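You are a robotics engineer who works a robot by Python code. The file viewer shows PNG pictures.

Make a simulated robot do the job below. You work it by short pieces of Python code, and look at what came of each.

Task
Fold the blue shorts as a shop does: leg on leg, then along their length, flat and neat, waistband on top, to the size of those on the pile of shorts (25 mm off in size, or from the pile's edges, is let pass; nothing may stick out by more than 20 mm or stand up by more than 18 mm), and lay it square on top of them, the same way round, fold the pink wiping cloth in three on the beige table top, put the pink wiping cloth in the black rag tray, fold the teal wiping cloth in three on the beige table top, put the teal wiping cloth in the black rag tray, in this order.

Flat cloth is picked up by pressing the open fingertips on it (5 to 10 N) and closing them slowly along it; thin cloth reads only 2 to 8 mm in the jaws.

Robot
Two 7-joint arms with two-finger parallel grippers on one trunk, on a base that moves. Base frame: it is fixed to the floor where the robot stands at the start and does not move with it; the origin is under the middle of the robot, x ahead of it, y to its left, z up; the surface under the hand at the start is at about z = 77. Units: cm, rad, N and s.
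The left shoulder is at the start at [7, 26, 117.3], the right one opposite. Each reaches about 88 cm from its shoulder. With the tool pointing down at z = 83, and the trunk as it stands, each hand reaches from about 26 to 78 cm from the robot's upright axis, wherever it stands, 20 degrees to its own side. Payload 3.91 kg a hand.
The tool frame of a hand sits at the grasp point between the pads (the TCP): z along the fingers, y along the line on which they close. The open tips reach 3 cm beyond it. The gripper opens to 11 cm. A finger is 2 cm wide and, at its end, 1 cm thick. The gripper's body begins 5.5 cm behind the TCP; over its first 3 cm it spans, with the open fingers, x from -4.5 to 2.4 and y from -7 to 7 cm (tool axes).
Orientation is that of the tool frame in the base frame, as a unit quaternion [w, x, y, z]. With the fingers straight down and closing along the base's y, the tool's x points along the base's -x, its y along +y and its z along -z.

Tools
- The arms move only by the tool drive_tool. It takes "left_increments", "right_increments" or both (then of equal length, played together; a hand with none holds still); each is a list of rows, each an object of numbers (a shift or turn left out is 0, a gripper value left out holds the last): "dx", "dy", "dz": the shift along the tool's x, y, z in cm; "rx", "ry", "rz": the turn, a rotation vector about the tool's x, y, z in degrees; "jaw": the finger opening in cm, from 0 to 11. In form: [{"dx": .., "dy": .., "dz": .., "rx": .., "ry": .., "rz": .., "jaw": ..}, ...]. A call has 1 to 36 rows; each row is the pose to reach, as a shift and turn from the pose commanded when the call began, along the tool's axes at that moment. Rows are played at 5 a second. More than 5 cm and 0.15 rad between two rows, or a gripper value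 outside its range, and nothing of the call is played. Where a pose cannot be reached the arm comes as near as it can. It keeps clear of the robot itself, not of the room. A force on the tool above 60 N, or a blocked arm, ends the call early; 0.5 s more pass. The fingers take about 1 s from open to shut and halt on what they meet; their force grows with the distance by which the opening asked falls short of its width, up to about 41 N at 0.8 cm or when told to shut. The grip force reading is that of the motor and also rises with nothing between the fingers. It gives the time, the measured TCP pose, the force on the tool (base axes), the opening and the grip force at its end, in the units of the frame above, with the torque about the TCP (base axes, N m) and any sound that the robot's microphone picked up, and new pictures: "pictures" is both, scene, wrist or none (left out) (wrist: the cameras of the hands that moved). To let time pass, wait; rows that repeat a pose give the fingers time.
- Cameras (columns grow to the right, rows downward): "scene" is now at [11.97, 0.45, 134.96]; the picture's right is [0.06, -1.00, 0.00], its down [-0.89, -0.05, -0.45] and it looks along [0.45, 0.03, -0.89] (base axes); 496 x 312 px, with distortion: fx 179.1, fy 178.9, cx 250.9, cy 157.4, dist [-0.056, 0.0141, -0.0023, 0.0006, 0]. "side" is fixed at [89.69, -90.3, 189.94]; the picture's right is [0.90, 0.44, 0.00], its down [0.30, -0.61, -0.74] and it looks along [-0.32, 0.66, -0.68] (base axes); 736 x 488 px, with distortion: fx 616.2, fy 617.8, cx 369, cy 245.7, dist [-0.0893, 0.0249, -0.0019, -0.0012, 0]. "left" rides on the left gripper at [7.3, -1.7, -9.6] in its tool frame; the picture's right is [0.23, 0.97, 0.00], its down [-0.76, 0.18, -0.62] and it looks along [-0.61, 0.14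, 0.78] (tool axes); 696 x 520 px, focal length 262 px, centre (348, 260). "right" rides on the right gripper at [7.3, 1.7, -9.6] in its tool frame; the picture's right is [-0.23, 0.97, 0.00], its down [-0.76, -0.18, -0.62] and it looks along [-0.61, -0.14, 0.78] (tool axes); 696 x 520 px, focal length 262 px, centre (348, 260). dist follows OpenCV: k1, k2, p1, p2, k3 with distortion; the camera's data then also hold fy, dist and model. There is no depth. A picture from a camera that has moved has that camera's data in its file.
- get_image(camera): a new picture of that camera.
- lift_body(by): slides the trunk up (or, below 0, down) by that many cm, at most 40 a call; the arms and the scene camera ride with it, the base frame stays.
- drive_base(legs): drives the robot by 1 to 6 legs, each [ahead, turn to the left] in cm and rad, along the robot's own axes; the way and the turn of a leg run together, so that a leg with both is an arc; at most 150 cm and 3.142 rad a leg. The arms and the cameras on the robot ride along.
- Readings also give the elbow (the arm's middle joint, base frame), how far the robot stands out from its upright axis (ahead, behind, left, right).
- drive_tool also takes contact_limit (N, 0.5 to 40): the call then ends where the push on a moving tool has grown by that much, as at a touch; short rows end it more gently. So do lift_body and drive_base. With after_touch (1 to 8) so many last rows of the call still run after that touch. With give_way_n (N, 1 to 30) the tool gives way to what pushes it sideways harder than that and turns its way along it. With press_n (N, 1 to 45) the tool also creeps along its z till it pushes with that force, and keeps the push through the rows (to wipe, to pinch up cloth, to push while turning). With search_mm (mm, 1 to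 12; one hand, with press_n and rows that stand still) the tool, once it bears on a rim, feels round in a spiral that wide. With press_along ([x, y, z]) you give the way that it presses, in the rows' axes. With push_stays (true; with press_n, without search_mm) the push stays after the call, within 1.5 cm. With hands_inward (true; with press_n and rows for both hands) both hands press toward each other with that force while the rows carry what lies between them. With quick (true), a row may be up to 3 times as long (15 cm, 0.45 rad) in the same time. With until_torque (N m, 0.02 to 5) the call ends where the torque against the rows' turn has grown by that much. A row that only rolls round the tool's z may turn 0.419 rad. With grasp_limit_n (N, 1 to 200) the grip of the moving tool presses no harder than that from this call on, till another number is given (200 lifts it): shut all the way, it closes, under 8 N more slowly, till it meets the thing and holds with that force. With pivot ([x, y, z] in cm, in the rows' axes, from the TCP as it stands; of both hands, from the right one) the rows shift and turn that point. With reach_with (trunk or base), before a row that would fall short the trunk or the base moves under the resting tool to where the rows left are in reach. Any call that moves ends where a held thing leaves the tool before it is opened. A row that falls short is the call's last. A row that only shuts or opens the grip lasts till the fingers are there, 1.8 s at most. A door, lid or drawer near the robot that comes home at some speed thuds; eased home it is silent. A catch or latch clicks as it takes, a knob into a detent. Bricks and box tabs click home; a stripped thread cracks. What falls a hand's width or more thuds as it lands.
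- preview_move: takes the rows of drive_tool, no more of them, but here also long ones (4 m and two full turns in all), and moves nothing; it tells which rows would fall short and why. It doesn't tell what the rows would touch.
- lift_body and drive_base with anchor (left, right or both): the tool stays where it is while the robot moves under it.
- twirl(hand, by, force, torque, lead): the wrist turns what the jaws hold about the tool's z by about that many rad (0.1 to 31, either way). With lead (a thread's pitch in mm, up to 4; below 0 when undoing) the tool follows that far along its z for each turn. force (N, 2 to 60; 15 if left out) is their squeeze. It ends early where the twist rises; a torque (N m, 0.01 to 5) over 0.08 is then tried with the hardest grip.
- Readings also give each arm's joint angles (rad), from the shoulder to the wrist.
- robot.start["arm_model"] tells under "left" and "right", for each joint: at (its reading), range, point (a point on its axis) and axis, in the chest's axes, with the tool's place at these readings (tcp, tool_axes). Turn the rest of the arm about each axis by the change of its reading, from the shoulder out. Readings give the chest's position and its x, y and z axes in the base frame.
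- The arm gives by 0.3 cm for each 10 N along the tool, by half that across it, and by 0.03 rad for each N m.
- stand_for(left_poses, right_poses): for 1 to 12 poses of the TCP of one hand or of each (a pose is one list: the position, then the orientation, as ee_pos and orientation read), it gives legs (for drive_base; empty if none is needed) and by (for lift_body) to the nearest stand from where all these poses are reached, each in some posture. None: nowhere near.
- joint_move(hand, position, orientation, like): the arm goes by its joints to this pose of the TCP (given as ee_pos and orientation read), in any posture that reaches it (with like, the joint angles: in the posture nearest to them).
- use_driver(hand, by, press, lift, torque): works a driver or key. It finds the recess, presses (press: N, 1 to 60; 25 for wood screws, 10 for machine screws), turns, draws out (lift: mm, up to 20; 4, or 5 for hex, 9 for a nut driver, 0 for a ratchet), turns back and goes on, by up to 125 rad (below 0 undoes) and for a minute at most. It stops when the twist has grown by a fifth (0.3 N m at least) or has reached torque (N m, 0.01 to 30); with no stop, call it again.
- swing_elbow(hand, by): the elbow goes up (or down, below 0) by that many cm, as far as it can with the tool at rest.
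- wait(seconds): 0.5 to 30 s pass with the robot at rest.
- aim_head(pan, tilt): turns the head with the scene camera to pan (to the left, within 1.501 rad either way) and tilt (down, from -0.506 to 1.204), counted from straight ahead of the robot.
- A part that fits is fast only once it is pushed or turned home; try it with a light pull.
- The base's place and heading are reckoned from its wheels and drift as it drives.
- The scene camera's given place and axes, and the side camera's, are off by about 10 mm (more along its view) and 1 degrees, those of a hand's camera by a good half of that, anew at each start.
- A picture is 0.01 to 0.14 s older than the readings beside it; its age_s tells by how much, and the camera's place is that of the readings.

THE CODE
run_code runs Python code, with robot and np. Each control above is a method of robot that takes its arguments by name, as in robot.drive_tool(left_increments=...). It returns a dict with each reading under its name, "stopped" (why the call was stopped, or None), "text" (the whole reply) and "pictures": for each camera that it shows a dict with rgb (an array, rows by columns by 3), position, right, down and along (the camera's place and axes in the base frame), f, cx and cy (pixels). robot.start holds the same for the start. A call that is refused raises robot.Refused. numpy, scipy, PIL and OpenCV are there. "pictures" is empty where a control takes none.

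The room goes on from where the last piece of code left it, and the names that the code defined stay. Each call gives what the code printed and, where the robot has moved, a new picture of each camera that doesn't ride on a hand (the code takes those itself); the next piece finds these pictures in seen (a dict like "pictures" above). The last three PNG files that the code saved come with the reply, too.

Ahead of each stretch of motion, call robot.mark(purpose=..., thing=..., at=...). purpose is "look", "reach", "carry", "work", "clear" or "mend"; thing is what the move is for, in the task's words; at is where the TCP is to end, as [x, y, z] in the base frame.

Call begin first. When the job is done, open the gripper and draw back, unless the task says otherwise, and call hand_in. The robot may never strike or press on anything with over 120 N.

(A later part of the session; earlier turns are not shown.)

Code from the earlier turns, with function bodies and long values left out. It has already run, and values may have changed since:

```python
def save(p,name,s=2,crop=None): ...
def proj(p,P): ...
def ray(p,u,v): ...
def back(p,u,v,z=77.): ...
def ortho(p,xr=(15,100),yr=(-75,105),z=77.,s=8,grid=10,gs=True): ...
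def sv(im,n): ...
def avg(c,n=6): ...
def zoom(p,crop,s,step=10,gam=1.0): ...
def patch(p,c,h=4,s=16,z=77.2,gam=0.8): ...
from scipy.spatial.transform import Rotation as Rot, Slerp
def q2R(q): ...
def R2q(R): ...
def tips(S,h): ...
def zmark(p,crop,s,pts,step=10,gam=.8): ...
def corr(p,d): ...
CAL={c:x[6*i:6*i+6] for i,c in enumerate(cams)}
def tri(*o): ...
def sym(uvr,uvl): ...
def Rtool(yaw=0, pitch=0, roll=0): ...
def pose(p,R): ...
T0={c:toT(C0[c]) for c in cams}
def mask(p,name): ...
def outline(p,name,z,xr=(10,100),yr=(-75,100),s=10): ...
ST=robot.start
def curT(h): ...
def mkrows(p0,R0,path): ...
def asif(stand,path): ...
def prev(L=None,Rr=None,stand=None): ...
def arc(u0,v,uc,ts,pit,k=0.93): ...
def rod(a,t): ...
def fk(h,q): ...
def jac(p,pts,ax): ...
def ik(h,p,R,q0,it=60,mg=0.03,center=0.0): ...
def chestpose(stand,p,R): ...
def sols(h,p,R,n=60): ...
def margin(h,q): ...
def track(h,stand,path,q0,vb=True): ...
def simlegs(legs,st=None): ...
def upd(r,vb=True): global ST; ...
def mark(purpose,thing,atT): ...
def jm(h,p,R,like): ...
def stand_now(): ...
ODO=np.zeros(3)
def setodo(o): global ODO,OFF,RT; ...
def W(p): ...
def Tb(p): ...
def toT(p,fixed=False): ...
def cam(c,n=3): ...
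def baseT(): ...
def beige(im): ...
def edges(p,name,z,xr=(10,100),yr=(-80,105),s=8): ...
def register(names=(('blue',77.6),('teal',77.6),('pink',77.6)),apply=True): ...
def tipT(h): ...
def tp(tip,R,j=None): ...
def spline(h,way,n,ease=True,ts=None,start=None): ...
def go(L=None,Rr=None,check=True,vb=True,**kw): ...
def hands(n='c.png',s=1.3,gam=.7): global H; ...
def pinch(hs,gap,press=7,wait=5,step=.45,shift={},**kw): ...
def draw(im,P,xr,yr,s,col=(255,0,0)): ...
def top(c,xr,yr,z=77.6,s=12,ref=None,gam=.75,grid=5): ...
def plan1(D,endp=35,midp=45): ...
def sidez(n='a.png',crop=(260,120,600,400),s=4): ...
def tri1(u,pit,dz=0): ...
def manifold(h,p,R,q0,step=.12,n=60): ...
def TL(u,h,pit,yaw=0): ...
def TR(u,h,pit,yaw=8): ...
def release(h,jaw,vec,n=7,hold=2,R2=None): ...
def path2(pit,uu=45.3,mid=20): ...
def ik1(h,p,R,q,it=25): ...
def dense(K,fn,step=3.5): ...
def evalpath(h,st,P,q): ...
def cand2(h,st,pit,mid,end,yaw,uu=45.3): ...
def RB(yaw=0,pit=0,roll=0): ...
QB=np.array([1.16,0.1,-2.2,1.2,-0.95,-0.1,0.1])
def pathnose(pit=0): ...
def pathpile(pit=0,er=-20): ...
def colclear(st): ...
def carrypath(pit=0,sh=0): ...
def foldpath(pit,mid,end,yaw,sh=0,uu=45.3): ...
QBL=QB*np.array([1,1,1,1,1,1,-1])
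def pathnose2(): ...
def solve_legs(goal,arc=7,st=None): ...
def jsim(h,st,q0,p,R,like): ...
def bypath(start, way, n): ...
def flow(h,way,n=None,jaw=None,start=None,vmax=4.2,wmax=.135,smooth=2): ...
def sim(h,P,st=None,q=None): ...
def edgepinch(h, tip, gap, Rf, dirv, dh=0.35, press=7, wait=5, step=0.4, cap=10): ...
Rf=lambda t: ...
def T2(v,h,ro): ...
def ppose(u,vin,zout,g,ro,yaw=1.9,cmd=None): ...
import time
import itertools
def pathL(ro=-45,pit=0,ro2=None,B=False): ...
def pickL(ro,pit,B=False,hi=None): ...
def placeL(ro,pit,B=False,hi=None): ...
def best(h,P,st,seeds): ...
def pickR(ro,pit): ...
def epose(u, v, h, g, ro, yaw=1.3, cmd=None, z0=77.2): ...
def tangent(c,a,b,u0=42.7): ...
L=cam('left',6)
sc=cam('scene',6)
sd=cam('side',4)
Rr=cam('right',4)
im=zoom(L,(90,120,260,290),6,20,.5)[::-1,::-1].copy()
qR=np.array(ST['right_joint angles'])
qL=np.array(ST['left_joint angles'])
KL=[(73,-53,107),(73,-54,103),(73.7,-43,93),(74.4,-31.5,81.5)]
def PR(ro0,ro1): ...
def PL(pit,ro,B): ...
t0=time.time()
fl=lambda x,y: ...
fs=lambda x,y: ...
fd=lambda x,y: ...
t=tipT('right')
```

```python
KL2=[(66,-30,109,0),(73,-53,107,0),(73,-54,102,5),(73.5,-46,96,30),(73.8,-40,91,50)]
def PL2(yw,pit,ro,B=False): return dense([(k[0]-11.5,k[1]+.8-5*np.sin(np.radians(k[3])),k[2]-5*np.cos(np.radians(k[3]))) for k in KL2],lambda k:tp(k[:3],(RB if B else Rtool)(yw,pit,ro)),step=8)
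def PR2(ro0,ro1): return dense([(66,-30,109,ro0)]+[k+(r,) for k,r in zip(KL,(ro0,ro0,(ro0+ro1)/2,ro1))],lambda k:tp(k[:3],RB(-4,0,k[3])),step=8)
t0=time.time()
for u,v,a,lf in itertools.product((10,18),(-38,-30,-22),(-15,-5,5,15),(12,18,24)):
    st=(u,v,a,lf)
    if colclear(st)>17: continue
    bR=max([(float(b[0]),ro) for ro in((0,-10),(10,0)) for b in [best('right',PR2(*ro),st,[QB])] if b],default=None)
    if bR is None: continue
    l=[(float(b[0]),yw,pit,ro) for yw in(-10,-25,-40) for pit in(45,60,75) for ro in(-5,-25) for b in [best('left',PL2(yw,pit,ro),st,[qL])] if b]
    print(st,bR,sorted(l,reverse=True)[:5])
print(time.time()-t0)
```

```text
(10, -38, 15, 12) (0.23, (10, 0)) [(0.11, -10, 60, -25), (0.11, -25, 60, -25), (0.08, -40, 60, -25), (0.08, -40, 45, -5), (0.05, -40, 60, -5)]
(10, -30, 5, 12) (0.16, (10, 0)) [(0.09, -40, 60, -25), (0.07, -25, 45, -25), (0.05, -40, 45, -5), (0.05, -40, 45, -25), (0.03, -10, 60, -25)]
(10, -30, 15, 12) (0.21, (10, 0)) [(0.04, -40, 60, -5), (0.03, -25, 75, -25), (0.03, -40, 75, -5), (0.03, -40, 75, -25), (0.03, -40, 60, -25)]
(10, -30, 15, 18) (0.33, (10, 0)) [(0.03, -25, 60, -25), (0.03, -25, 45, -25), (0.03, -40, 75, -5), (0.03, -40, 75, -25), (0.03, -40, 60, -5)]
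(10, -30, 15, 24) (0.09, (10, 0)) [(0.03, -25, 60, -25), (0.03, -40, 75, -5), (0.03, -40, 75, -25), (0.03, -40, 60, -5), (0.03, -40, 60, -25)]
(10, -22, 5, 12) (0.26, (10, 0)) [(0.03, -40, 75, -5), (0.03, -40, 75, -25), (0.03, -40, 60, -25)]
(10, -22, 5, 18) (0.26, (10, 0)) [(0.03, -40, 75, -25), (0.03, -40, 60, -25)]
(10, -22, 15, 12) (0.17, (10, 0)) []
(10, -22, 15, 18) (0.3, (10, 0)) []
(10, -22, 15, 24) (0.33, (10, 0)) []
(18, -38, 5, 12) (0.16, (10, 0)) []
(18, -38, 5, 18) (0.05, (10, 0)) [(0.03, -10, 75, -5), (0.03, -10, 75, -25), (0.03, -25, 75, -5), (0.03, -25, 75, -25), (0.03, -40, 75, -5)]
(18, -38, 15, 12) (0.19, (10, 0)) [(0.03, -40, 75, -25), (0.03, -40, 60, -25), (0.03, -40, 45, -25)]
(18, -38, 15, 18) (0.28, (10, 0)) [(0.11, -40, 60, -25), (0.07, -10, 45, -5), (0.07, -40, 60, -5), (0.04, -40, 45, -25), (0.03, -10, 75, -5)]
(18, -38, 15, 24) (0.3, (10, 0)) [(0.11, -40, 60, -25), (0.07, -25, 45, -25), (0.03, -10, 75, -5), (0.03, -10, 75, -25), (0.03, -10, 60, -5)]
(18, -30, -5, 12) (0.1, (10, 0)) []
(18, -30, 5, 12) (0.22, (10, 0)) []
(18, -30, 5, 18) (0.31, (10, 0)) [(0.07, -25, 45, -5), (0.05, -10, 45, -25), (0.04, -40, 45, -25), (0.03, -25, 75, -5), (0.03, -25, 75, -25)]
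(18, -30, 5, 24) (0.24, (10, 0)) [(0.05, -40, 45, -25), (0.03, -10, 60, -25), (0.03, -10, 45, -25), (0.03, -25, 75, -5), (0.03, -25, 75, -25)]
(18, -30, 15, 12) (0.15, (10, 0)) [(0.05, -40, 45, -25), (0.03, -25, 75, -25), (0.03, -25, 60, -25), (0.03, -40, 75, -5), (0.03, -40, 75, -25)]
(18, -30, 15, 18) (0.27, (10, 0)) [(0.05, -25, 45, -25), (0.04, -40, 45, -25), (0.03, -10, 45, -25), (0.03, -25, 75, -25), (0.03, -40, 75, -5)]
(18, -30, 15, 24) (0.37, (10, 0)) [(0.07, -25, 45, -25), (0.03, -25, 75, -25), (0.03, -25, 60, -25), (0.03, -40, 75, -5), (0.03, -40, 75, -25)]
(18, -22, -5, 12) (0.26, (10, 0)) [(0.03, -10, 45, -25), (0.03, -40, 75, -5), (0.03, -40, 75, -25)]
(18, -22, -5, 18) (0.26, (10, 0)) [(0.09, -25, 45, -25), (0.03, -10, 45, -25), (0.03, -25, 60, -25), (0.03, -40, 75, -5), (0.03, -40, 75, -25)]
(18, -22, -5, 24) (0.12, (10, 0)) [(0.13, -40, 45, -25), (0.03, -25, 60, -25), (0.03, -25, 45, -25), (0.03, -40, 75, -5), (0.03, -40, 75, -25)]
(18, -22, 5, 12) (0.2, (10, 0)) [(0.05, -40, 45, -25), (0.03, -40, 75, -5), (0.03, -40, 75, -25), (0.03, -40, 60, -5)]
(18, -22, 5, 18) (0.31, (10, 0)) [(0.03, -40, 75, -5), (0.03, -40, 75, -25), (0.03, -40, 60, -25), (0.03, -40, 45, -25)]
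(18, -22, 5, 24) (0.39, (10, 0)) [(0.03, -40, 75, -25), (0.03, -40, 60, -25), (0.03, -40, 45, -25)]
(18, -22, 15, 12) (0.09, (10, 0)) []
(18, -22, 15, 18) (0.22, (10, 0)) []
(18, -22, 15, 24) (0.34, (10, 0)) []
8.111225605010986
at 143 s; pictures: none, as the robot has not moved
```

```python
t0=time.time()
for u,v,a,lf in itertools.product((10,18),(-38,-30,-22),(-15,-5,5,15),(12,18,24)):
    st=(u,v,a,lf)
    if colclear(st)>17: continue
    bR=max([(float(b[0]),ro) for ro in((0,-10),(10,0)) for b in [best('right',PR2(*ro),st,[QB])] if b],default=None)
    if bR is None: continue
    l=[(float(b[0]),yw,pit,ro) for yw in(0,-15,-30) for pit in(30,45,60) for ro in(-10,-30) for b in [best('left',PL2(yw,pit,ro,True),st,[QBL])] if b]
    print(st,bR,sorted(l,reverse=True)[:5])
print(time.time()-t0)
st=(18,-30,5,18)
for P_ in (PL2(-25,45,-5),):
    b=best('left',P_,st,[qL]);r_=evalpath('left',st,P_,b[1])
    for (p,R,_),q in zip(P_,r_[3]): print((p+3*R[:,2]).round(1),q.round(2),margin('left',q))
```

```text
(10, -38, 15, 12) (0.23, (10, 0)) [(0.23, -30, 60, -30), (0.22, -30, 45, -30), (0.17, -30, 60, -10), (0.16, -15, 60, -30), (0.14, -30, 30, -30)]
(10, -30, 5, 12) (0.16, (10, 0)) [(0.2, -30, 45, -30), (0.15, -30, 60, -30), (0.14, -30, 30, -30), (0.09, -15, 30, -30), (0.06, -15, 45, -30)]
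(10, -30, 15, 12) (0.21, (10, 0)) [(0.07, -30, 60, -30), (0.03, -30, 60, -10), (0.03, -30, 45, -30)]
(10, -30, 15, 18) (0.33, (10, 0)) [(0.05, -30, 60, -30), (0.03, -30, 60, -10), (0.03, -30, 45, -30)]
(10, -30, 15, 24) (0.09, (10, 0)) [(0.03, -30, 60, -30), (0.03, -30, 45, -30)]
(10, -22, 5, 12) (0.26, (10, 0)) [(0.03, -30, 60, -30), (0.03, -30, 45, -30)]
(10, -22, 5, 18) (0.26, (10, 0)) [(0.03, -30, 60, -30)]
(10, -22, 15, 12) (0.17, (10, 0)) []
(10, -22, 15, 18) (0.3, (10, 0)) []
(10, -22, 15, 24) (0.33, (10, 0)) []
(18, -38, 5, 12) (0.16, (10, 0)) [(0.03, -30, 30, -30)]
(18, -38, 5, 18) (0.05, (10, 0)) [(0.1, -30, 30, -30)]
(18, -38, 15, 12) (0.19, (10, 0)) [(0.17, -30, 30, -30), (0.07, -15, 30, -30), (0.05, -30, 45, -30)]
(18, -38, 15, 18) (0.28, (10, 0)) [(0.18, -30, 30, -30), (0.15, -30, 45, -30), (0.13, -15, 30, -30), (0.12, -30, 60, -30), (0.07, -15, 45, -30)]
(18, -38, 15, 24) (0.3, (10, 0)) [(0.27, -30, 60, -30), (0.26, -30, 45, -30), (0.22, -15, 60, -30), (0.22, -30, 60, -10), (0.2, -15, 45, -30)]
(18, -30, -5, 12) (0.1, (10, 0)) []
(18, -30, 5, 12) (0.22, (10, 0)) [(0.09, -30, 30, -30)]
(18, -30, 5, 18) (0.31, (10, 0)) [(0.15, -30, 30, -30), (0.08, -30, 60, -30), (0.08, -30, 45, -30), (0.07, -15, 30, -30), (0.03, 0, 30, -30)]
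(18, -30, 5, 24) (0.24, (10, 0)) [(0.24, -30, 60, -30), (0.22, -30, 45, -30), (0.14, -30, 30, -30), (0.08, -15, 30, -30), (0.03, 0, 45, -30)]
(18, -30, 15, 12) (0.15, (10, 0)) [(0.06, -30, 60, -30), (0.03, -30, 45, -30)]
(18, -30, 15, 18) (0.27, (10, 0)) [(0.16, -30, 60, -30), (0.04, -30, 45, -30), (0.03, -15, 45, -30), (0.03, -30, 30, -30)]
(18, -30, 15, 24) (0.37, (10, 0)) [(0.09, -30, 60, -30), (0.05, -30, 45, -30), (0.03, -15, 45, -30), (0.03, -15, 30, -30), (0.03, -30, 30, -30)]
(18, -22, -5, 12) (0.26, (10, 0)) [(0.08, -30, 30, -30), (0.03, -15, 60, -30), (0.03, -15, 30, -30)]
(18, -22, -5, 18) (0.26, (10, 0)) [(0.12, -30, 30, -30), (0.09, -30, 45, -30), (0.03, -15, 30, -30), (0.03, -30, 60, -30)]
(18, -22, -5, 24) (0.12, (10, 0)) [(0.19, -30, 45, -30), (0.11, -30, 30, -30), (0.03, 0, 30, -30), (0.03, -15, 45, -30), (0.03, -15, 30, -30)]
(18, -22, 5, 12) (0.2, (10, 0)) [(0.03, -30, 60, -30), (0.03, -30, 45, -30)]
(18, -22, 5, 18) (0.31, (10, 0)) [(0.03, -30, 45, -30)]
(18, -22, 5, 24) (0.39, (10, 0)) [(0.03, -30, 60, -30), (0.03, -30, 45, -30)]
(18, -22, 15, 12) (0.09, (10, 0)) []
(18, -22, 15, 18) (0.22, (10, 0)) []
(18, -22, 15, 24) (0.34, (10, 0)) []
8.811839580535889
[ 54.5 -29.2 104. ] [ 0.35  0.2  -1.12  2.44 -0.13 -1.74  0.86] (np.float64(0.07), 4)
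[ 56.2 -35.  103.5] [ 0.42  0.07 -1.16  2.28 -0.24 -1.72  1.  ] (np.float64(0.24), 4)
[ 58.  -40.7 103. ] [ 0.5  -0.05 -1.22  2.09 -0.3  -1.68  1.13] (np.float64(0.33), 6)
[ 59.8 -46.4 102.5] [ 0.59 -0.16 -1.28  1.88 -0.31 -1.61  1.22] (np.float64(0.24), 2)
[ 61.5 -52.2 102. ] [ 0.67 -0.29 -1.33  1.65 -0.29 -1.52  1.28] (np.float64(0.11), 2)
[ 61.5 -53.6  97. ] [ 0.72 -0.29 -1.49  1.52 -0.23 -1.38  1.39] (np.float64(0.11), 2)
[ 61.8 -50.7  94.3] [ 0.73 -0.2  -1.55  1.56 -0.2  -1.34  1.42] (np.float64(0.2), 2)
[ 62.  -47.7  91.7] [ 0.75 -0.12 -1.62  1.59 -0.15 -1.29  1.45] (np.float64(0.28), 2)
[ 62.3 -43.   87.8] [ 0.79 -0.01 -1.75  1.62 -0.06 -1.2   1.5 ] (np.float64(0.39), 2)
at 143 s; pictures: none, as the robot has not moved
```

```python
print(T0.keys())
sv(zoom(T0['scene'],(0,0,496,312),3,50,.7),'a.png')
sv(np.hstack([T0['right']['rgb'],Rr['rgb']]),'b.png')
print({k:v for k,v in ST.items() if 'out' in k or 'elbow' in k})
```

```text
dict_keys(['scene', 'side', 'left', 'right'])
{'left_elbow': [-22.5, 71.0, 107.6], 'right_elbow': [47.7, -5.9, 145.7], 'stands out': [45.0, 28.0, 51.0, 67.0], "left joints allow a turn about the tool's z of": [3.491, -2.793], "right joints allow a turn about the tool's z of": [2.793, -2.967], 'right hand out of reach, approached as far as the arm can': 'row 1'}
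at 143 s; pictures: a.png, b.png
```

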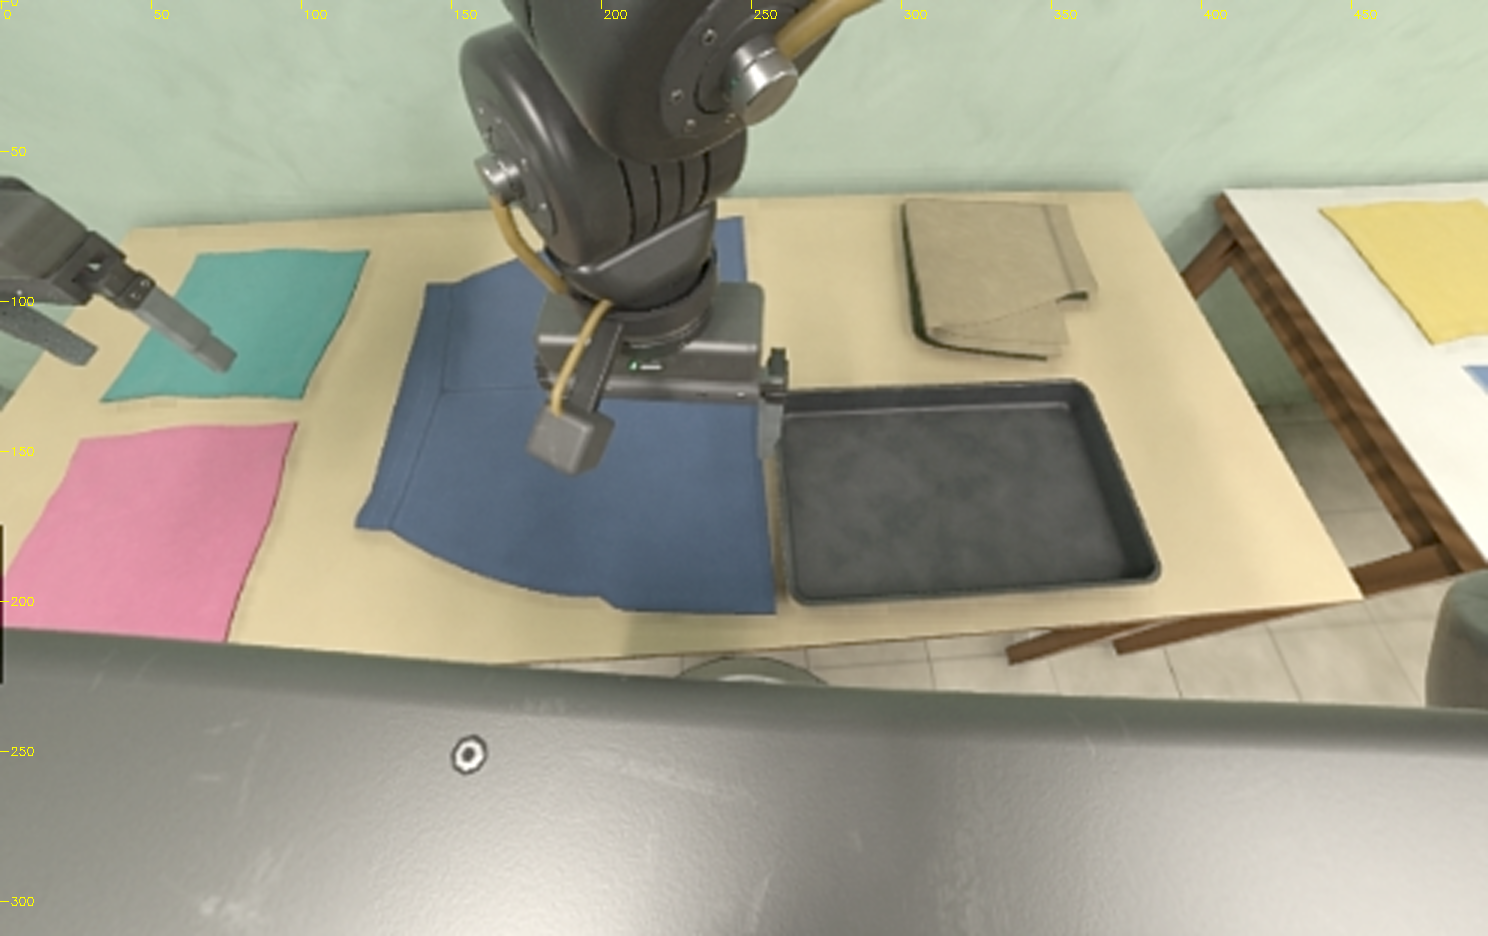

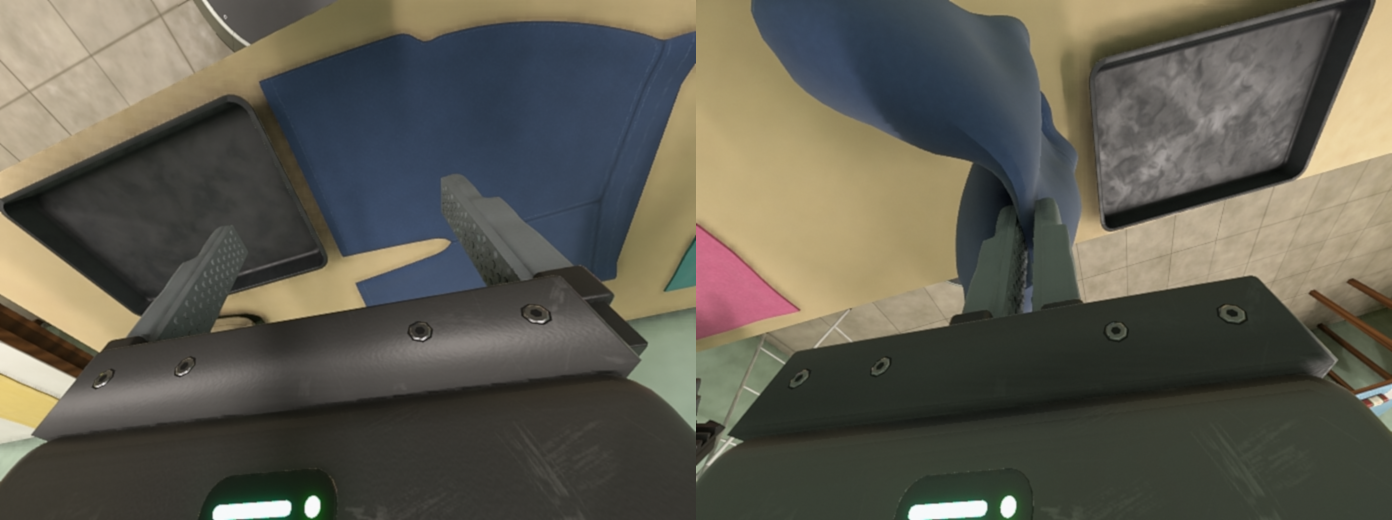

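```python
print(back(toT(corr(T0['scene'],CAL['scene']),False),338,218,0) if False else '')
def toRobot(st,p,R):
    a=np.radians(st[2]);M=Rot.from_euler('z',a).as_matrix();return M.T@(p-np.array([st[0],st[1],st[3]])),M.T@R
def fromRobot(st,p,R):
    a=np.radians(st[2]);M=Rot.from_euler('z',a).as_matrix();return M@p+np.array([st[0],st[1],st[3]]),M@R
def after(h,st): return fromRobot(st,*toRobot(stand_now(),*curT(h)))+(ST[h+'_finger_gap'],)
def trial(st,yw,pit,ro,vb=False,rr=(5,-5)):
    sL=after('left',st);sR=after('right',st)
    K=[(72,-47,109,0),(73,-53,107,0),(73,-54,102,5),(73.5,-46,96,30),(73.8,-40,91,50)]
    Rl=Rtool(yw,pit,ro)
    wl=[tp((k[0]-11.5,k[1]+.8-5*np.sin(np.radians(k[3])),k[2]-5*np.cos(np.radians(k[3]))),Rl) for k in K]
    PLl=spline('left',[tp((56,-42,106),Rl)],14,start=sL);PLl+=spline('left',wl,16,start=PLl[-1][:2]+(3,))
    wr=[tp(k[:3],RB(-4,0,r)) for k,r in zip(K+[(74.4,-31.5,81.5,0)],np.linspace(*rr,6))]
    PRr=spline('right',wr[:1],12,start=sR);PRr+=spline('right',wr[1:],16,start=PRr[-1][:2]+(0,))
    a=evalpath('left',st,PLl,qL);b=evalpath('right',st,PRr,qR)
    if vb:
        for h,P_,r_ in(('left',PLl,a),('right',PRr,b)):
            for (p,R,_),q in list(zip(P_,r_[3]))[::2]: print((p+3*R[:,2]).round(1),q.round(2),margin(h,q))
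    f=lambda h,r_,k:None if r_ is None else (float(min(margin(h,q)[0] for q in r_[3][k:])),round(float(r_[1]),2))
    return f('left',a,13),f('right',b,11)
for st in[(18,-30,5,24),(18,-33,8,24),(15,-33,8,24),(18,-30,5,18),(15,-33,8,18),(15,-28,0,24),(13,-32,5,18)]:
    print(st,[(yw,pit,ro,trial(st,yw,pit,ro)[0]) for yw,pit,ro in[(-25,45,-5),(-30,45,-15),(-20,45,-25),(-35,55,-15)]],trial(st,-25,45,-5)[1])
for arc in(12,16,20):
    lg=solve_legs(np.array([17.,-31,6]),arc);print(lg,simlegs(lg))
```

```text
(18, -30, 5, 24) [(-25, 45, -5, None), (-30, 45, -15, (0.16, 0.35)), (-20, 45, -25, (0.03, 0.59)), (-35, 55, -15, (0.03, 0.28))] (0.11, 0.21)
(18, -33, 8, 24) [(-25, 45, -5, None), (-30, 45, -15, (0.25, 0.13)), (-20, 45, -25, (0.1, 0.48)), (-35, 55, -15, (0.03, 0.24))] (0.1, 0.22)
(15, -33, 8, 24) [(-25, 45, -5, (0.03, 0.69)), (-30, 45, -15, (0.22, 0.13)), (-20, 45, -25, (0.15, 0.27)), (-35, 55, -15, (0.07, 0.18))] None
(18, -30, 5, 18) [(-25, 45, -5, (0.11, 0.51)), (-30, 45, -15, None), (-20, 45, -25, (0.03, 0.35)), (-35, 55, -15, (0.13, 0.73))] (0.25, 0.11)
(15, -33, 8, 18) [(-25, 45, -5, (0.03, 0.4)), (-30, 45, -15, (0.03, 0.48)), (-20, 45, -25, None), (-35, 55, -15, (0.18, 0.28))] (0.15, 0.15)
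(15, -28, 0, 24) [(-25, 45, -5, None), (-30, 45, -15, (0.14, 0.33)), (-20, 45, -25, (0.03, 0.49)), (-35, 55, -15, (0.03, 0.28))] None
(13, -32, 5, 18) [(-25, 45, -5, (0.03, 0.25)), (-30, 45, -15, (0.03, 0.47)), (-20, 45, -25, None), (-35, 55, -15, (0.22, 0.16))] None
[[0.0, -1.8699], [56.3, 0.0], [12.0, 1.4799]] (array([ 17., -31.,   6.]), np.float64(17.758811459136385))
[[0.0, -1.9107], [53.52, 0.0], [16.0, 1.5207]] (array([ 17., -31.,   6.]), np.float64(15.399810380505041))
[[0.0, -1.9531], [50.75, 0.0], [20.0, 1.5631]] (array([ 17., -31.,   6.]), np.float64(13.167137403765274))
at 143 s; pictures: none, as the robot has not moved
```

```python
goal=np.array([18.,-32,8]);lg=solve_legs(goal,17);print(lg,simlegs(lg))
pe=after('right',(18,-32,8,24))[0]
mark('carry','blue shorts',pe)
r=upd(robot.drive_base(legs=lg))
print(r['text'][:300])
sc=cam('scene');sd=cam('side')
sv(np.hstack([top(sc,(15,95),(-80,30),77.6,6),top(sd,(15,95),(-80,30),77.6,6)]),'b.png')
```

```text
[[0.0, -1.9096], [54.24, 0.0], [17.0, 1.5546]] (array([ 18., -32.,   8.]), np.float64(15.56103602015028))
t 154.3 stopped None base [ 18.5 -33.4   6.9] chest z 141.26
  left [ 57.42 -10.47  92.02] zdir [ 0.45 -0.76 -0.47] gap 3.08 gf 0.0 F [0.3, -0.7, 0.5] q [-0.028, 0.497, -0.201, 1.67, -1.0, -0.072, 0.257]
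  right [ 55.93 -72.88 111.59] zdir [-0.06 -0.16 -0.99] gap 0.68 gf 41.2 F [-0.2, -0.4, -2.3] q [1.918, 1.147, -2.204, 2.379, -1.422, -0.11, 0.087]
time: 154.3
left_ee_pos: [58.32, -5.21, 92.02]
left_orientation: [0.459, 0.386, 0.766, -0.233]
left_force: [0.3, -0.7, 0.5]
left_wrist_torque: [0.1, 0.04, 0.03]
left_finger_gap: 3.08
left_finger_force: 0.0
left_joint angles: [-0.028, 0.497, -0.201, 1.67, -1.0, -0.072, 0.257]
left_elbow: [21.2, 12.8,
at 156 s; pictures: scene, side, b.png
```

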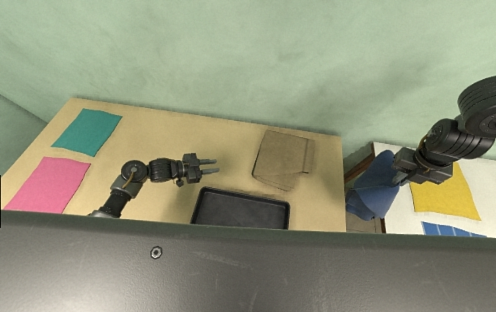

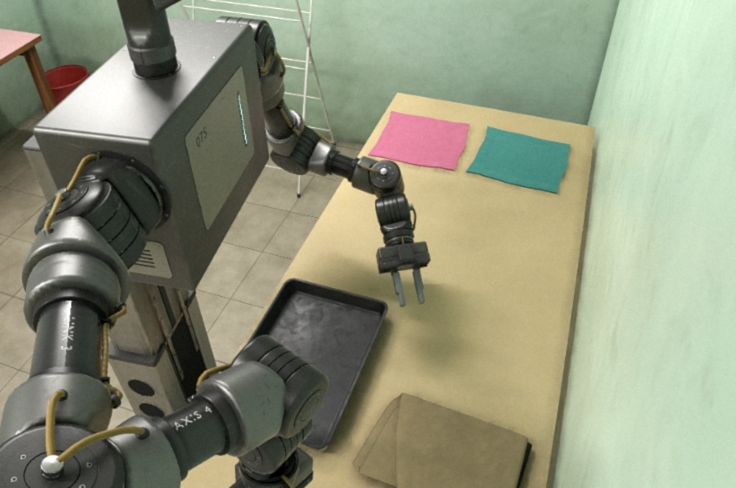

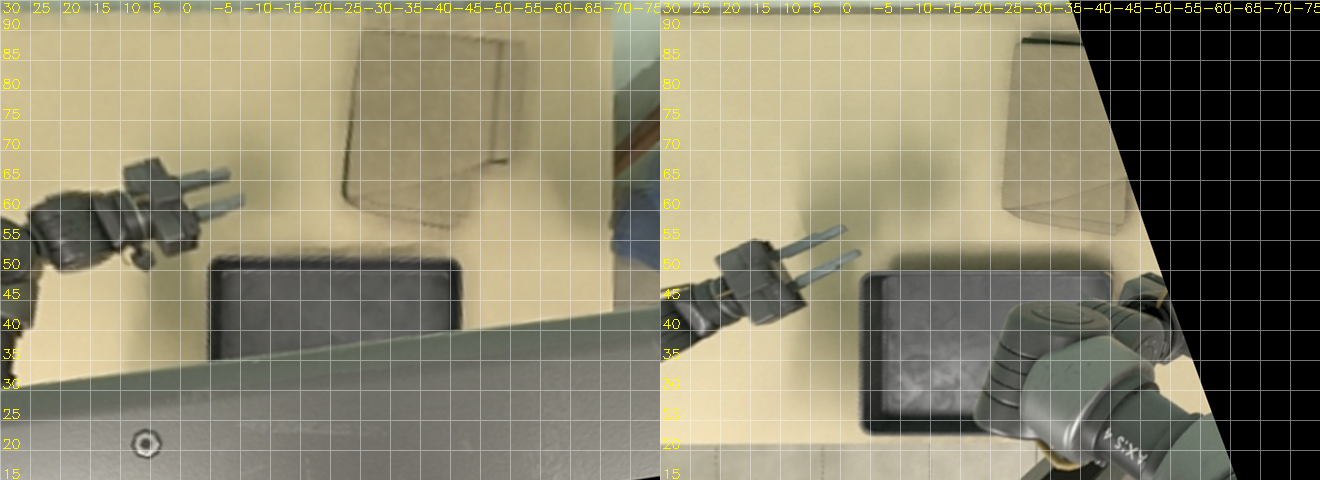

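```python
print(ODO)
ODO0=ODO.copy()
register(names=(('teal',77.6),('pink',77.6)))
register(names=(('teal',77.6),('pink',77.6)))
print(baseT())
sc=cam('scene');sd=cam('side')
s0=T0['scene']
sv(np.hstack([top(sc,(45,95),(-76,-16),79.6,11),top(s0,(45,95),(-76,-16),79.6,11)]),'b.png')
sv(top(sc,(15,100),(-80,100),77.4,7),'a.png')
```

```text
[-0.11  0.38  0.82]
shift at table middle [-1.08 -0.52 -0.11] inliers 0.44 n [631] 5551
shift at table middle [-0.   -0.    0.01] inliers 0.45 n [646] 5542
(np.float64(17.35942487313667), np.float64(-33.86591774802778), np.float64(6.810453616609517))
at 160 s; pictures: b.png, a.png
```

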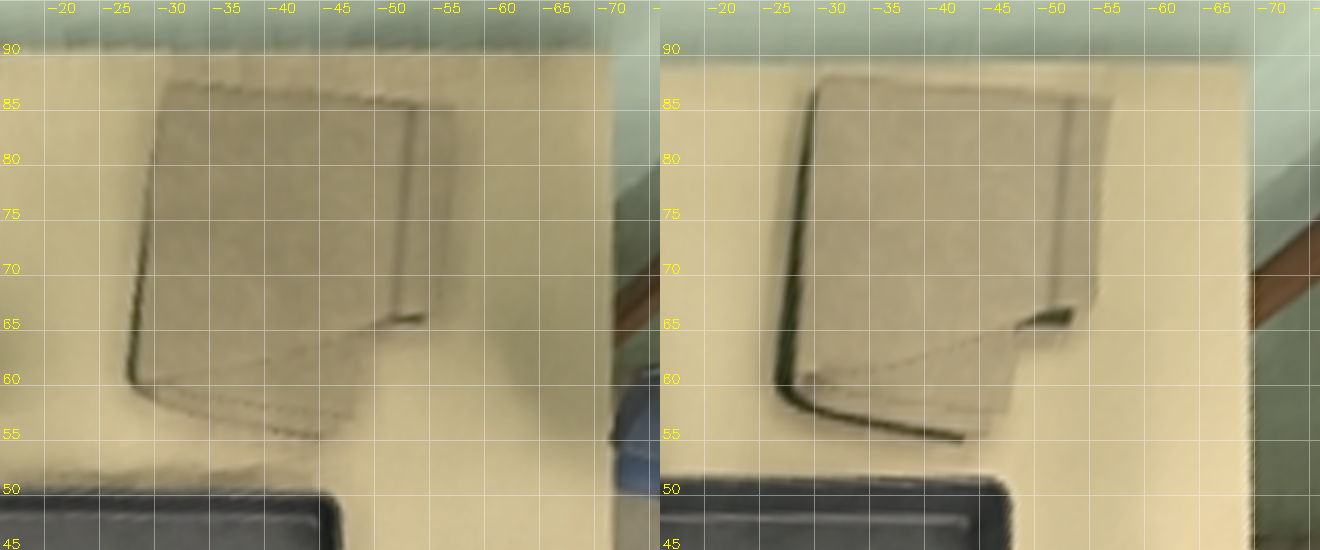

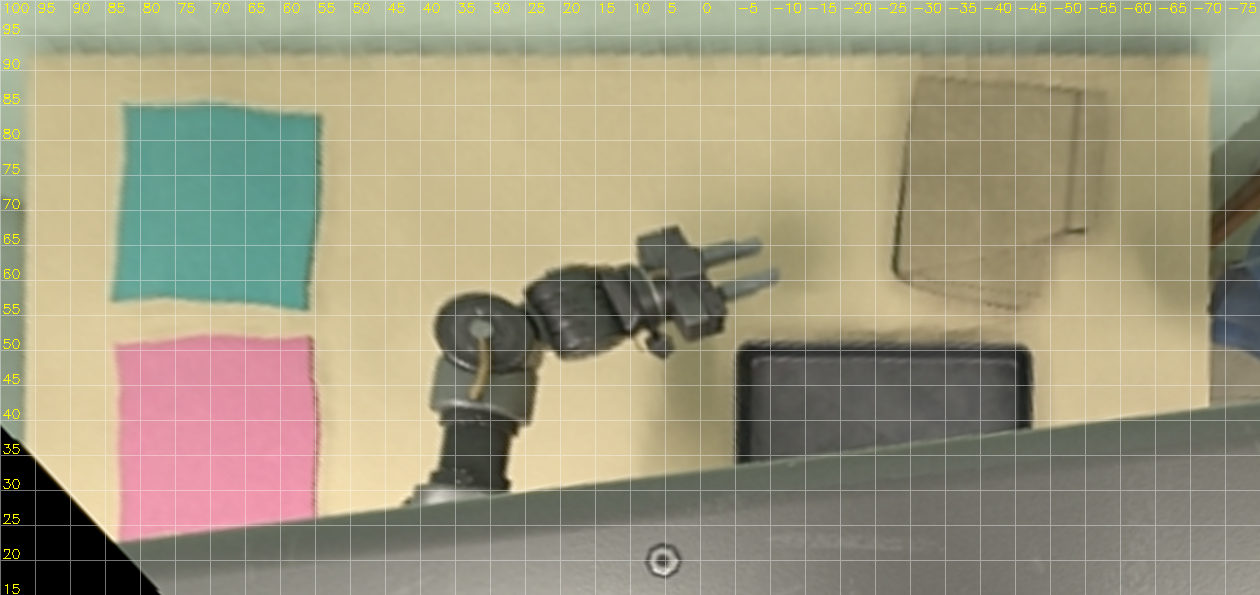

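```python
PILE0=sc
qR=np.array(ST['right_joint angles']);qL=np.array(ST['left_joint angles'])
Rl=Rtool(-30,45,-15)
wl=[tp((54,-40,103),Rl,6)];wr=[tp((72,-48,108.5),RB(-4,0,3),0)]
Pl=spline('left',wl,16);Pr=spline('right',wr,16)
for h,P_ in(('left',Pl),('right',Pr)):
    r_=evalpath(h,stand_now(),P_,np.array(ST[h+'_joint angles']))
    for (p,R,_),q in list(zip(P_,r_[3]))[1::2]: print((p+3*R[:,2]).round(1),q.round(2),margin(h,q))
# rest of the way
K=[(72,-48,108.5,0),(73,-53,107,0),(73,-54,102,5),(73.5,-46,96,30),(73.8,-40,91,50)]
wl2=[tp((k[0]-11.5,k[1]+.8-5*np.sin(np.radians(k[3])),k[2]-5*np.cos(np.radians(k[3]))),Rl) for k in K]
wr2=[tp(k[:3],RB(-4,0,r)) for k,r in zip(K,np.linspace(3,-3,5))]
Pl2=Pl+spline('left',wl2[:1],5,start=Pl[-1]);Pl2+=spline('left',wl2[1:],14,start=Pl2[-1][:2]+(6,))
Pr2=Pr+[Pr[-1]]*5+spline('right',wr2[1:],14,start=Pr[-1])
print(prev(Pl2,Pr2)['text'][:900])
```

```text
[ 57.4 -15.4  91.6] [-0.05  0.47 -0.2   1.76 -0.98 -0.17  0.34] (np.float64(0.49), 5)
[ 57.  -18.6  93.1] [-0.08  0.41 -0.22  1.88 -0.96 -0.31  0.45] (np.float64(0.5), 5)
[ 56.5 -22.4  94.9] [-0.09  0.34 -0.26  1.99 -0.95 -0.5   0.57] (np.float64(0.52), 5)
[ 55.9 -26.7  96.8] [-0.09  0.25 -0.32  2.09 -0.94 -0.71  0.68] (np.float64(0.43), 4)
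[ 55.3 -30.9  98.8] [-0.08  0.14 -0.4   2.15 -0.93 -0.93  0.77] (np.float64(0.37), 4)
[ 54.8 -34.7 100.5] [-0.09  0.02 -0.47  2.17 -0.88 -1.12  0.79] (np.float64(0.34), 4)
[ 54.3 -37.9 102. ] [-0.11 -0.05 -0.61  2.18 -0.57 -1.27  0.59] (np.float64(0.34), 4)
[ 54. -40. 103.] [ 0.08  0.06 -0.96  2.17 -0.09 -1.34  0.57] (np.float64(0.35), 4)
[ 55.9 -71.8 108.6] [ 1.9   1.07 -2.18  2.35 -1.38 -0.1   0.1 ] (np.float64(0.08), 5)
[ 58.  -68.8 108.6] [ 1.87  0.99 -2.16  2.31 -1.34 -0.08  0.11] (np.float64(0.13), 5)
[ 60.5 -65.  108.6] [ 1.84  0.89 -2.12  2.24 -1.3  -0.05  0.1 ] (np.float64(0.17), 5)
[ 63.3 -60.9 108.5] [ 1.82  0.79 -2.08  2.15 -1.26 -0.02  0.07] (np.float64(0.21), 5)
[ 66.  -56.9 108.5] [ 1.8   0.69 -2.05  2.05 -1.22  0.01  0.03] (np.float64(0.25), 5)
[ 68.5 -53.1 108.5] [ 1.78  0.61 -2.03  1.94 -1.19  0.04 -0.02] (np.float64(0.28), 5)
[ 70.6 -50.1 108.5] [ 1.76  0.54 -2.01  1.84 -1.17  0.07 -0.07] (np.float64(0.3), 5)
[ 72.  -48.  108.5] [ 1.75  0.49 -2.    1.77 -1.15  0.09 -0.11] (np.float64(0.32), 5)
every row is in reach
at 160 s; pictures: scene, side
```

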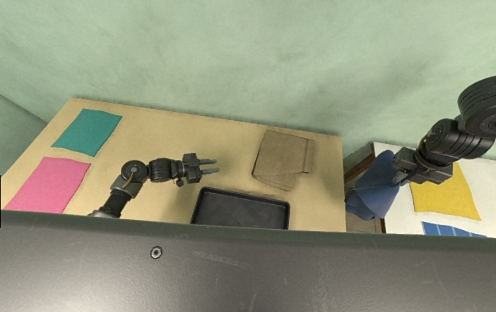

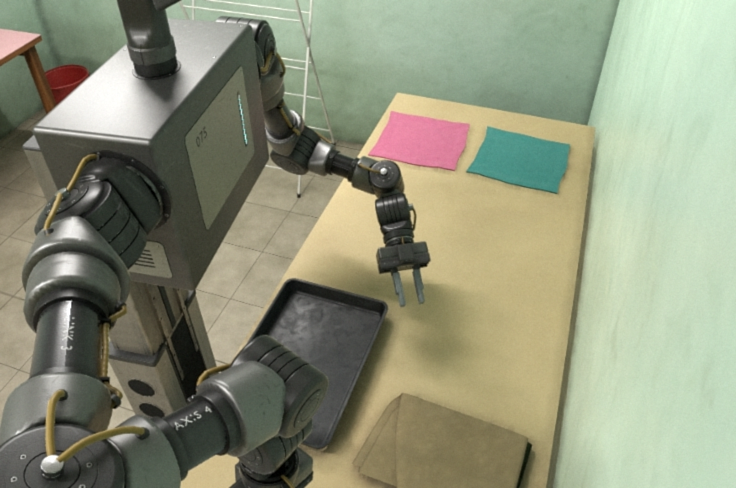

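```python
PILEL=cam('left',4);PILER=cam('right',4)
mark('carry','blue shorts',wr[0][0])
r=go(Pl,Pr)
L=cam('left',6);sc=cam('scene',6);Rr=cam('right',4)
sv(zoom(L,(100,0,600,400),3,20,.55)[::-1,::-1].copy(),'a.png')
sv(zoom(sc,(220,80,380,230),7,10,.6),'b.png');sv(zoom(Rr,(0,0,696,420),2,50,.6),'c.png')
```

```text
t 164.1 stopped None base [ 17.3 -33.9   6.8] chest z 141.27
  left [ 52.39 -38.4  105.08] zdir [ 0.52 -0.51 -0.68] gap 5.85 gf 0.1 F [0.1, -0.2, 0.2] q [0.07, 0.058, -0.969, 2.168, -0.063, -1.34, 0.536]
  right [ 71.97 -48.13 111.47] zdir [ 0.    0.05 -1.  ] gap 0.67 gf 41.0 F [-0.8, 0.2, -2.0] q [1.744, 0.501, -1.988, 1.782, -1.162, 0.084, -0.11]
at 167 s; pictures: scene, side, a.png, b.png, c.png
```

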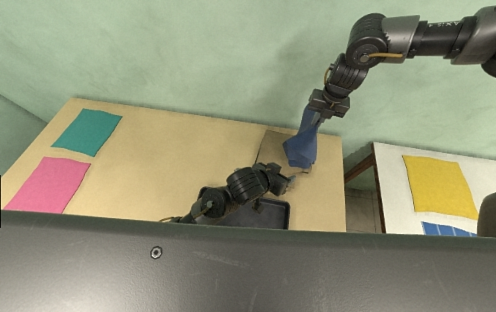

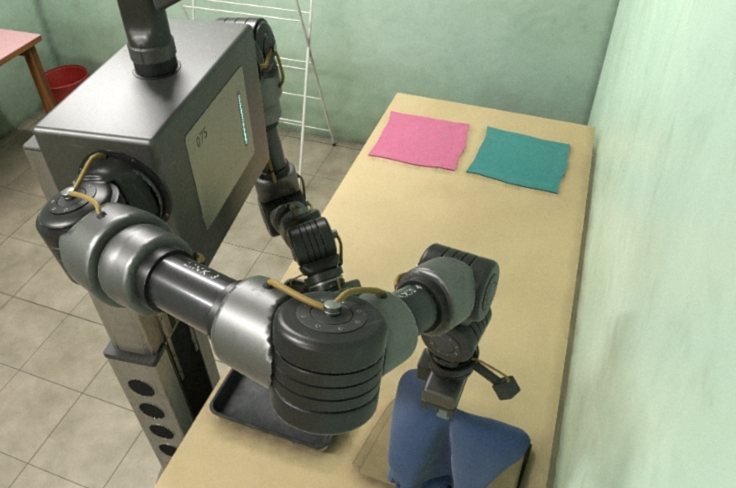

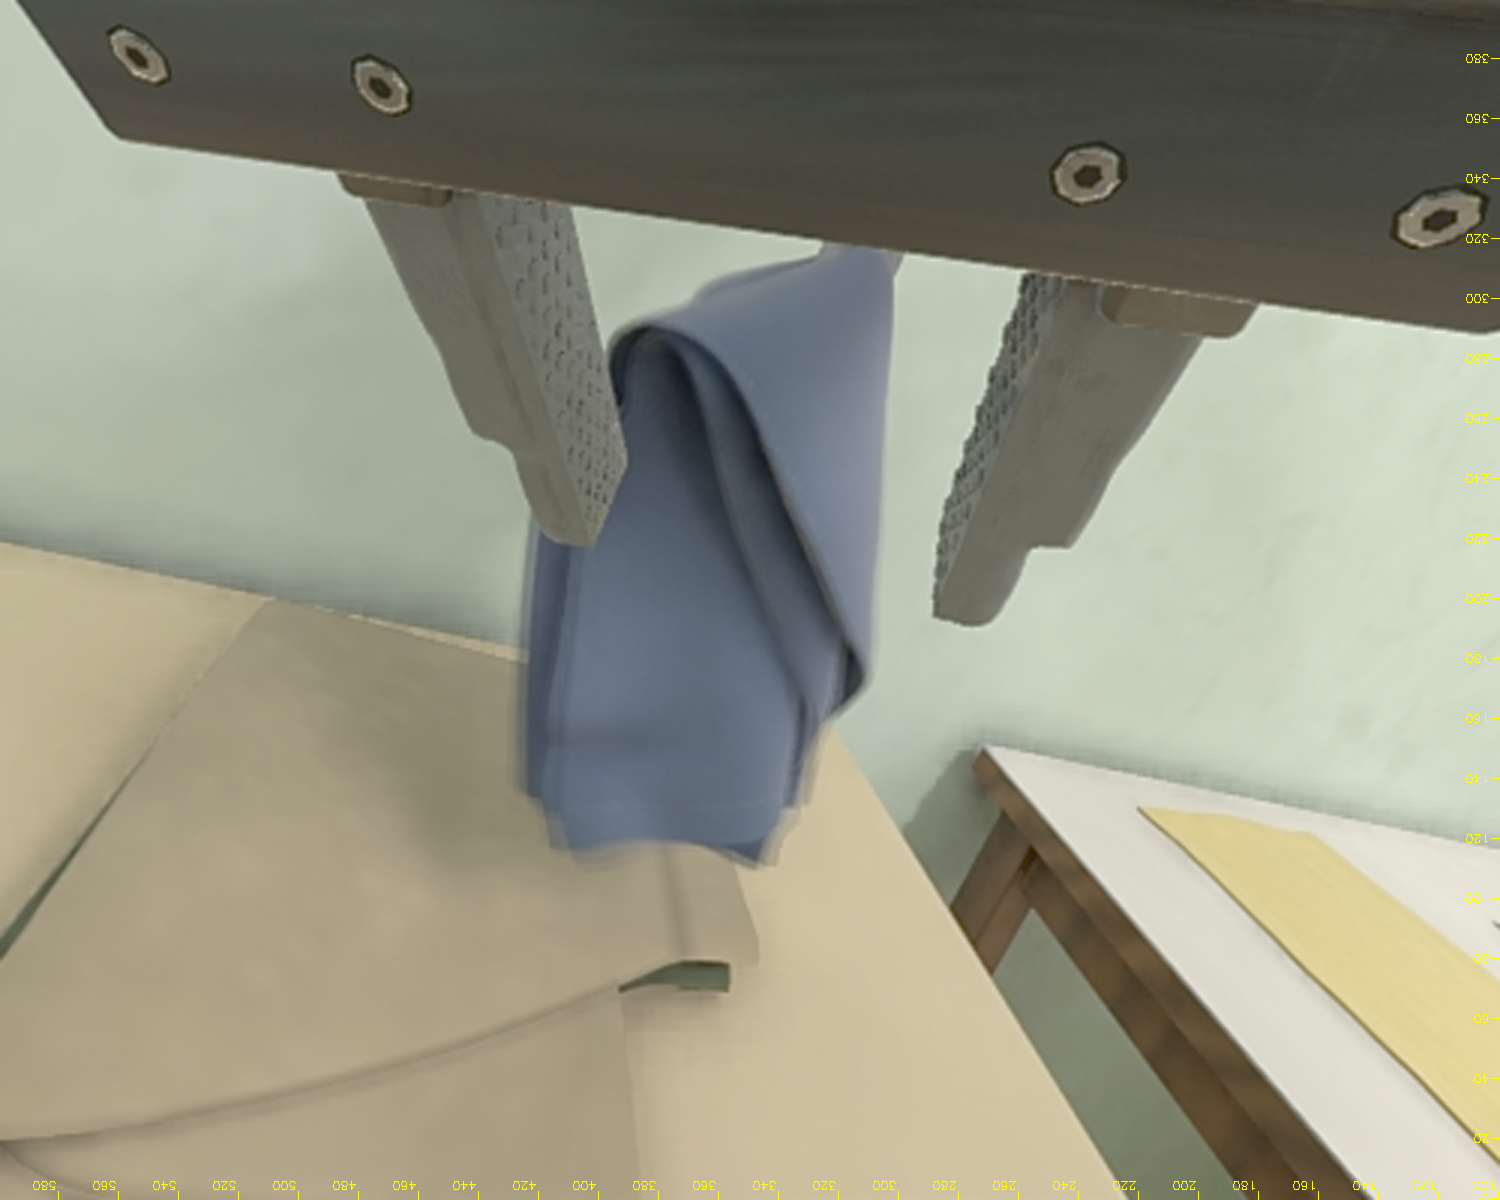

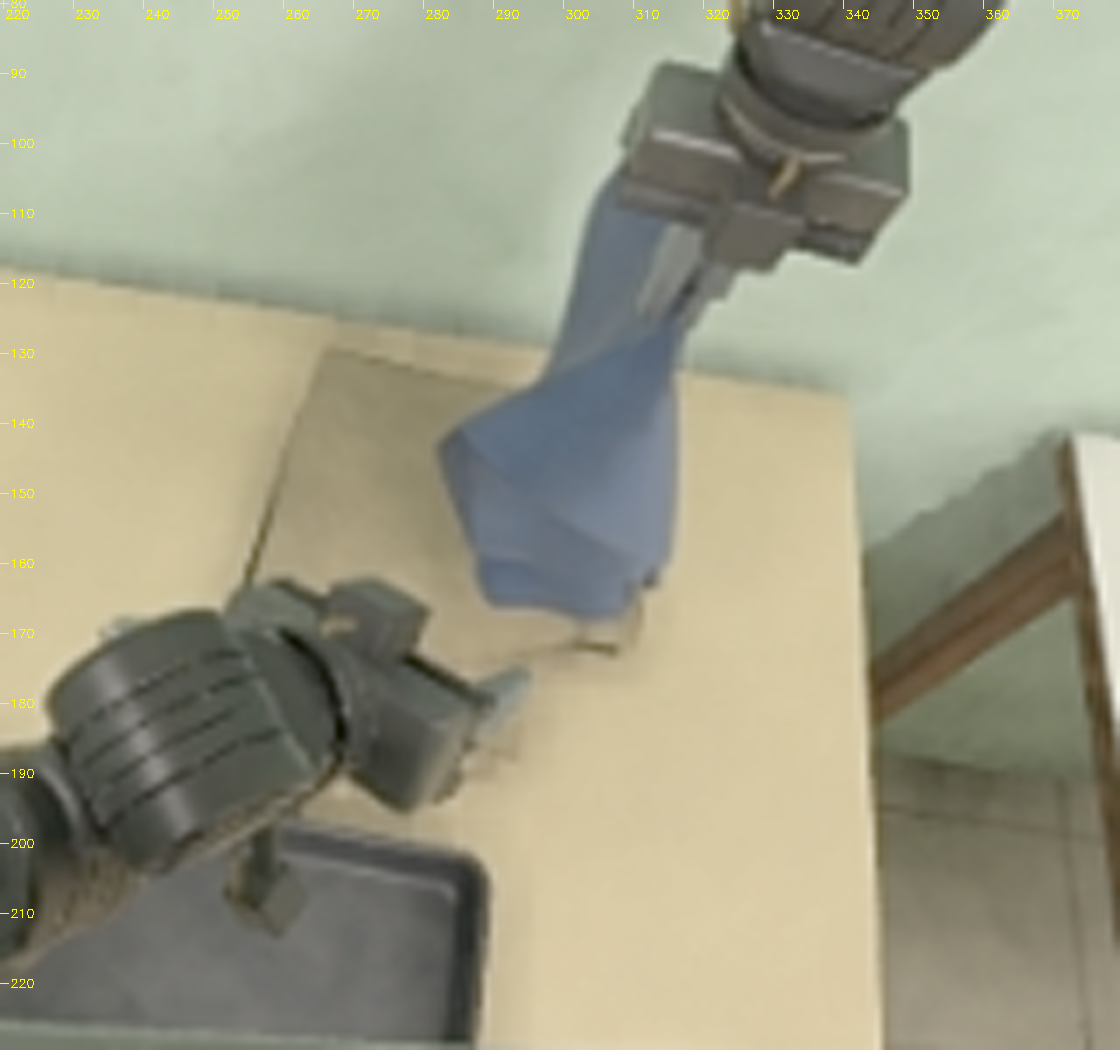

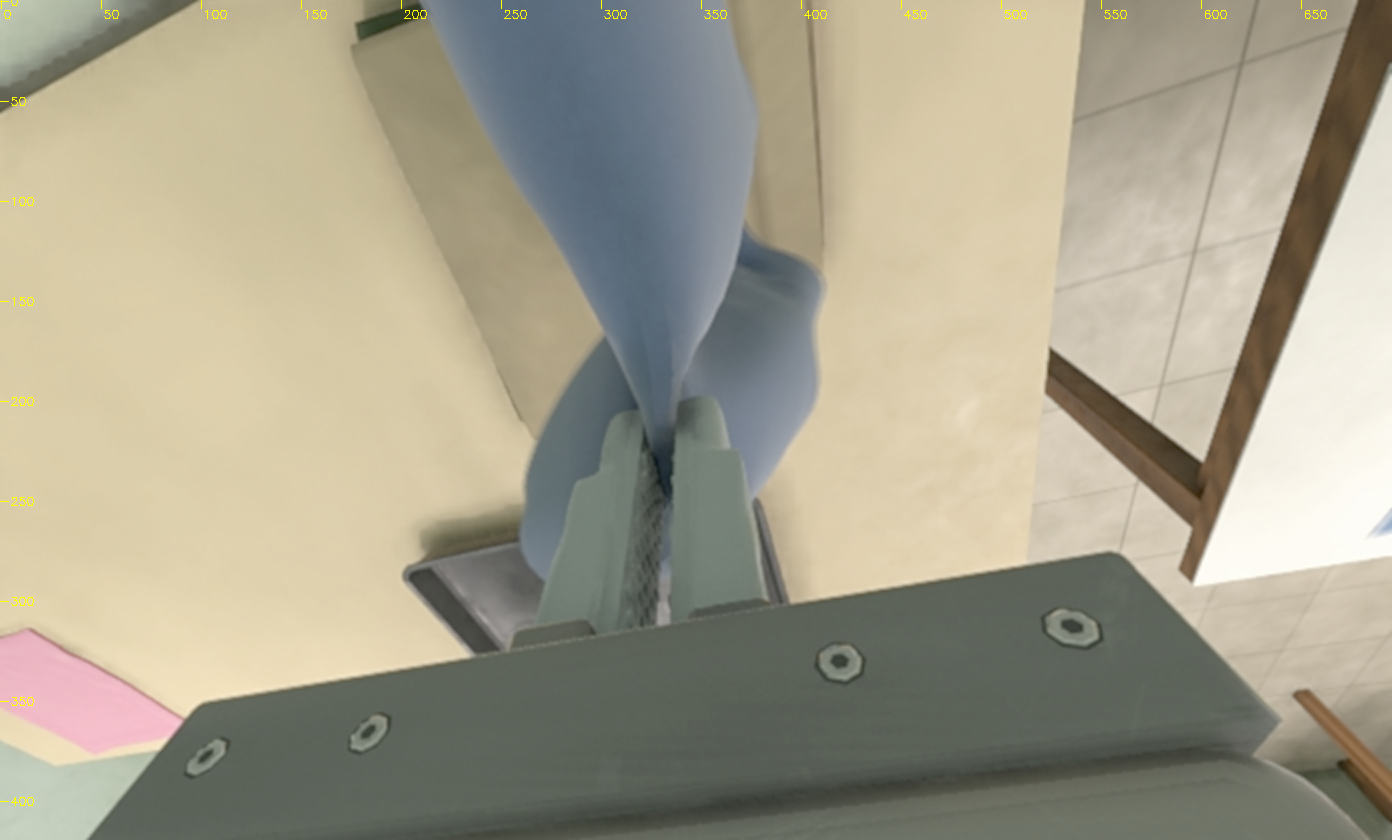

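```python
L=cam('left',6);sc=cam('scene',8);sd=cam('side',4)
sv(zoom(L,(270,90,460,340),5,20,.5)[::-1,::-1].copy(),'a.png')
sv(zoom(sc,(265,95,335,180),12,10,.5),'b.png');sv(zoom(sd,(350,340,560,488),6,20,.6),'c.png')
print(L['position'],sc['position'],sd['position'],tipT('right'))
```

```text
[ 41.76 -33.15 106.93] [ 29.57 -32.07 159.5 ] [ 78.79 -99.93 190.48] [ 71.98 -47.98 108.47]
at 167 s; pictures: a.png, b.png, c.png
```

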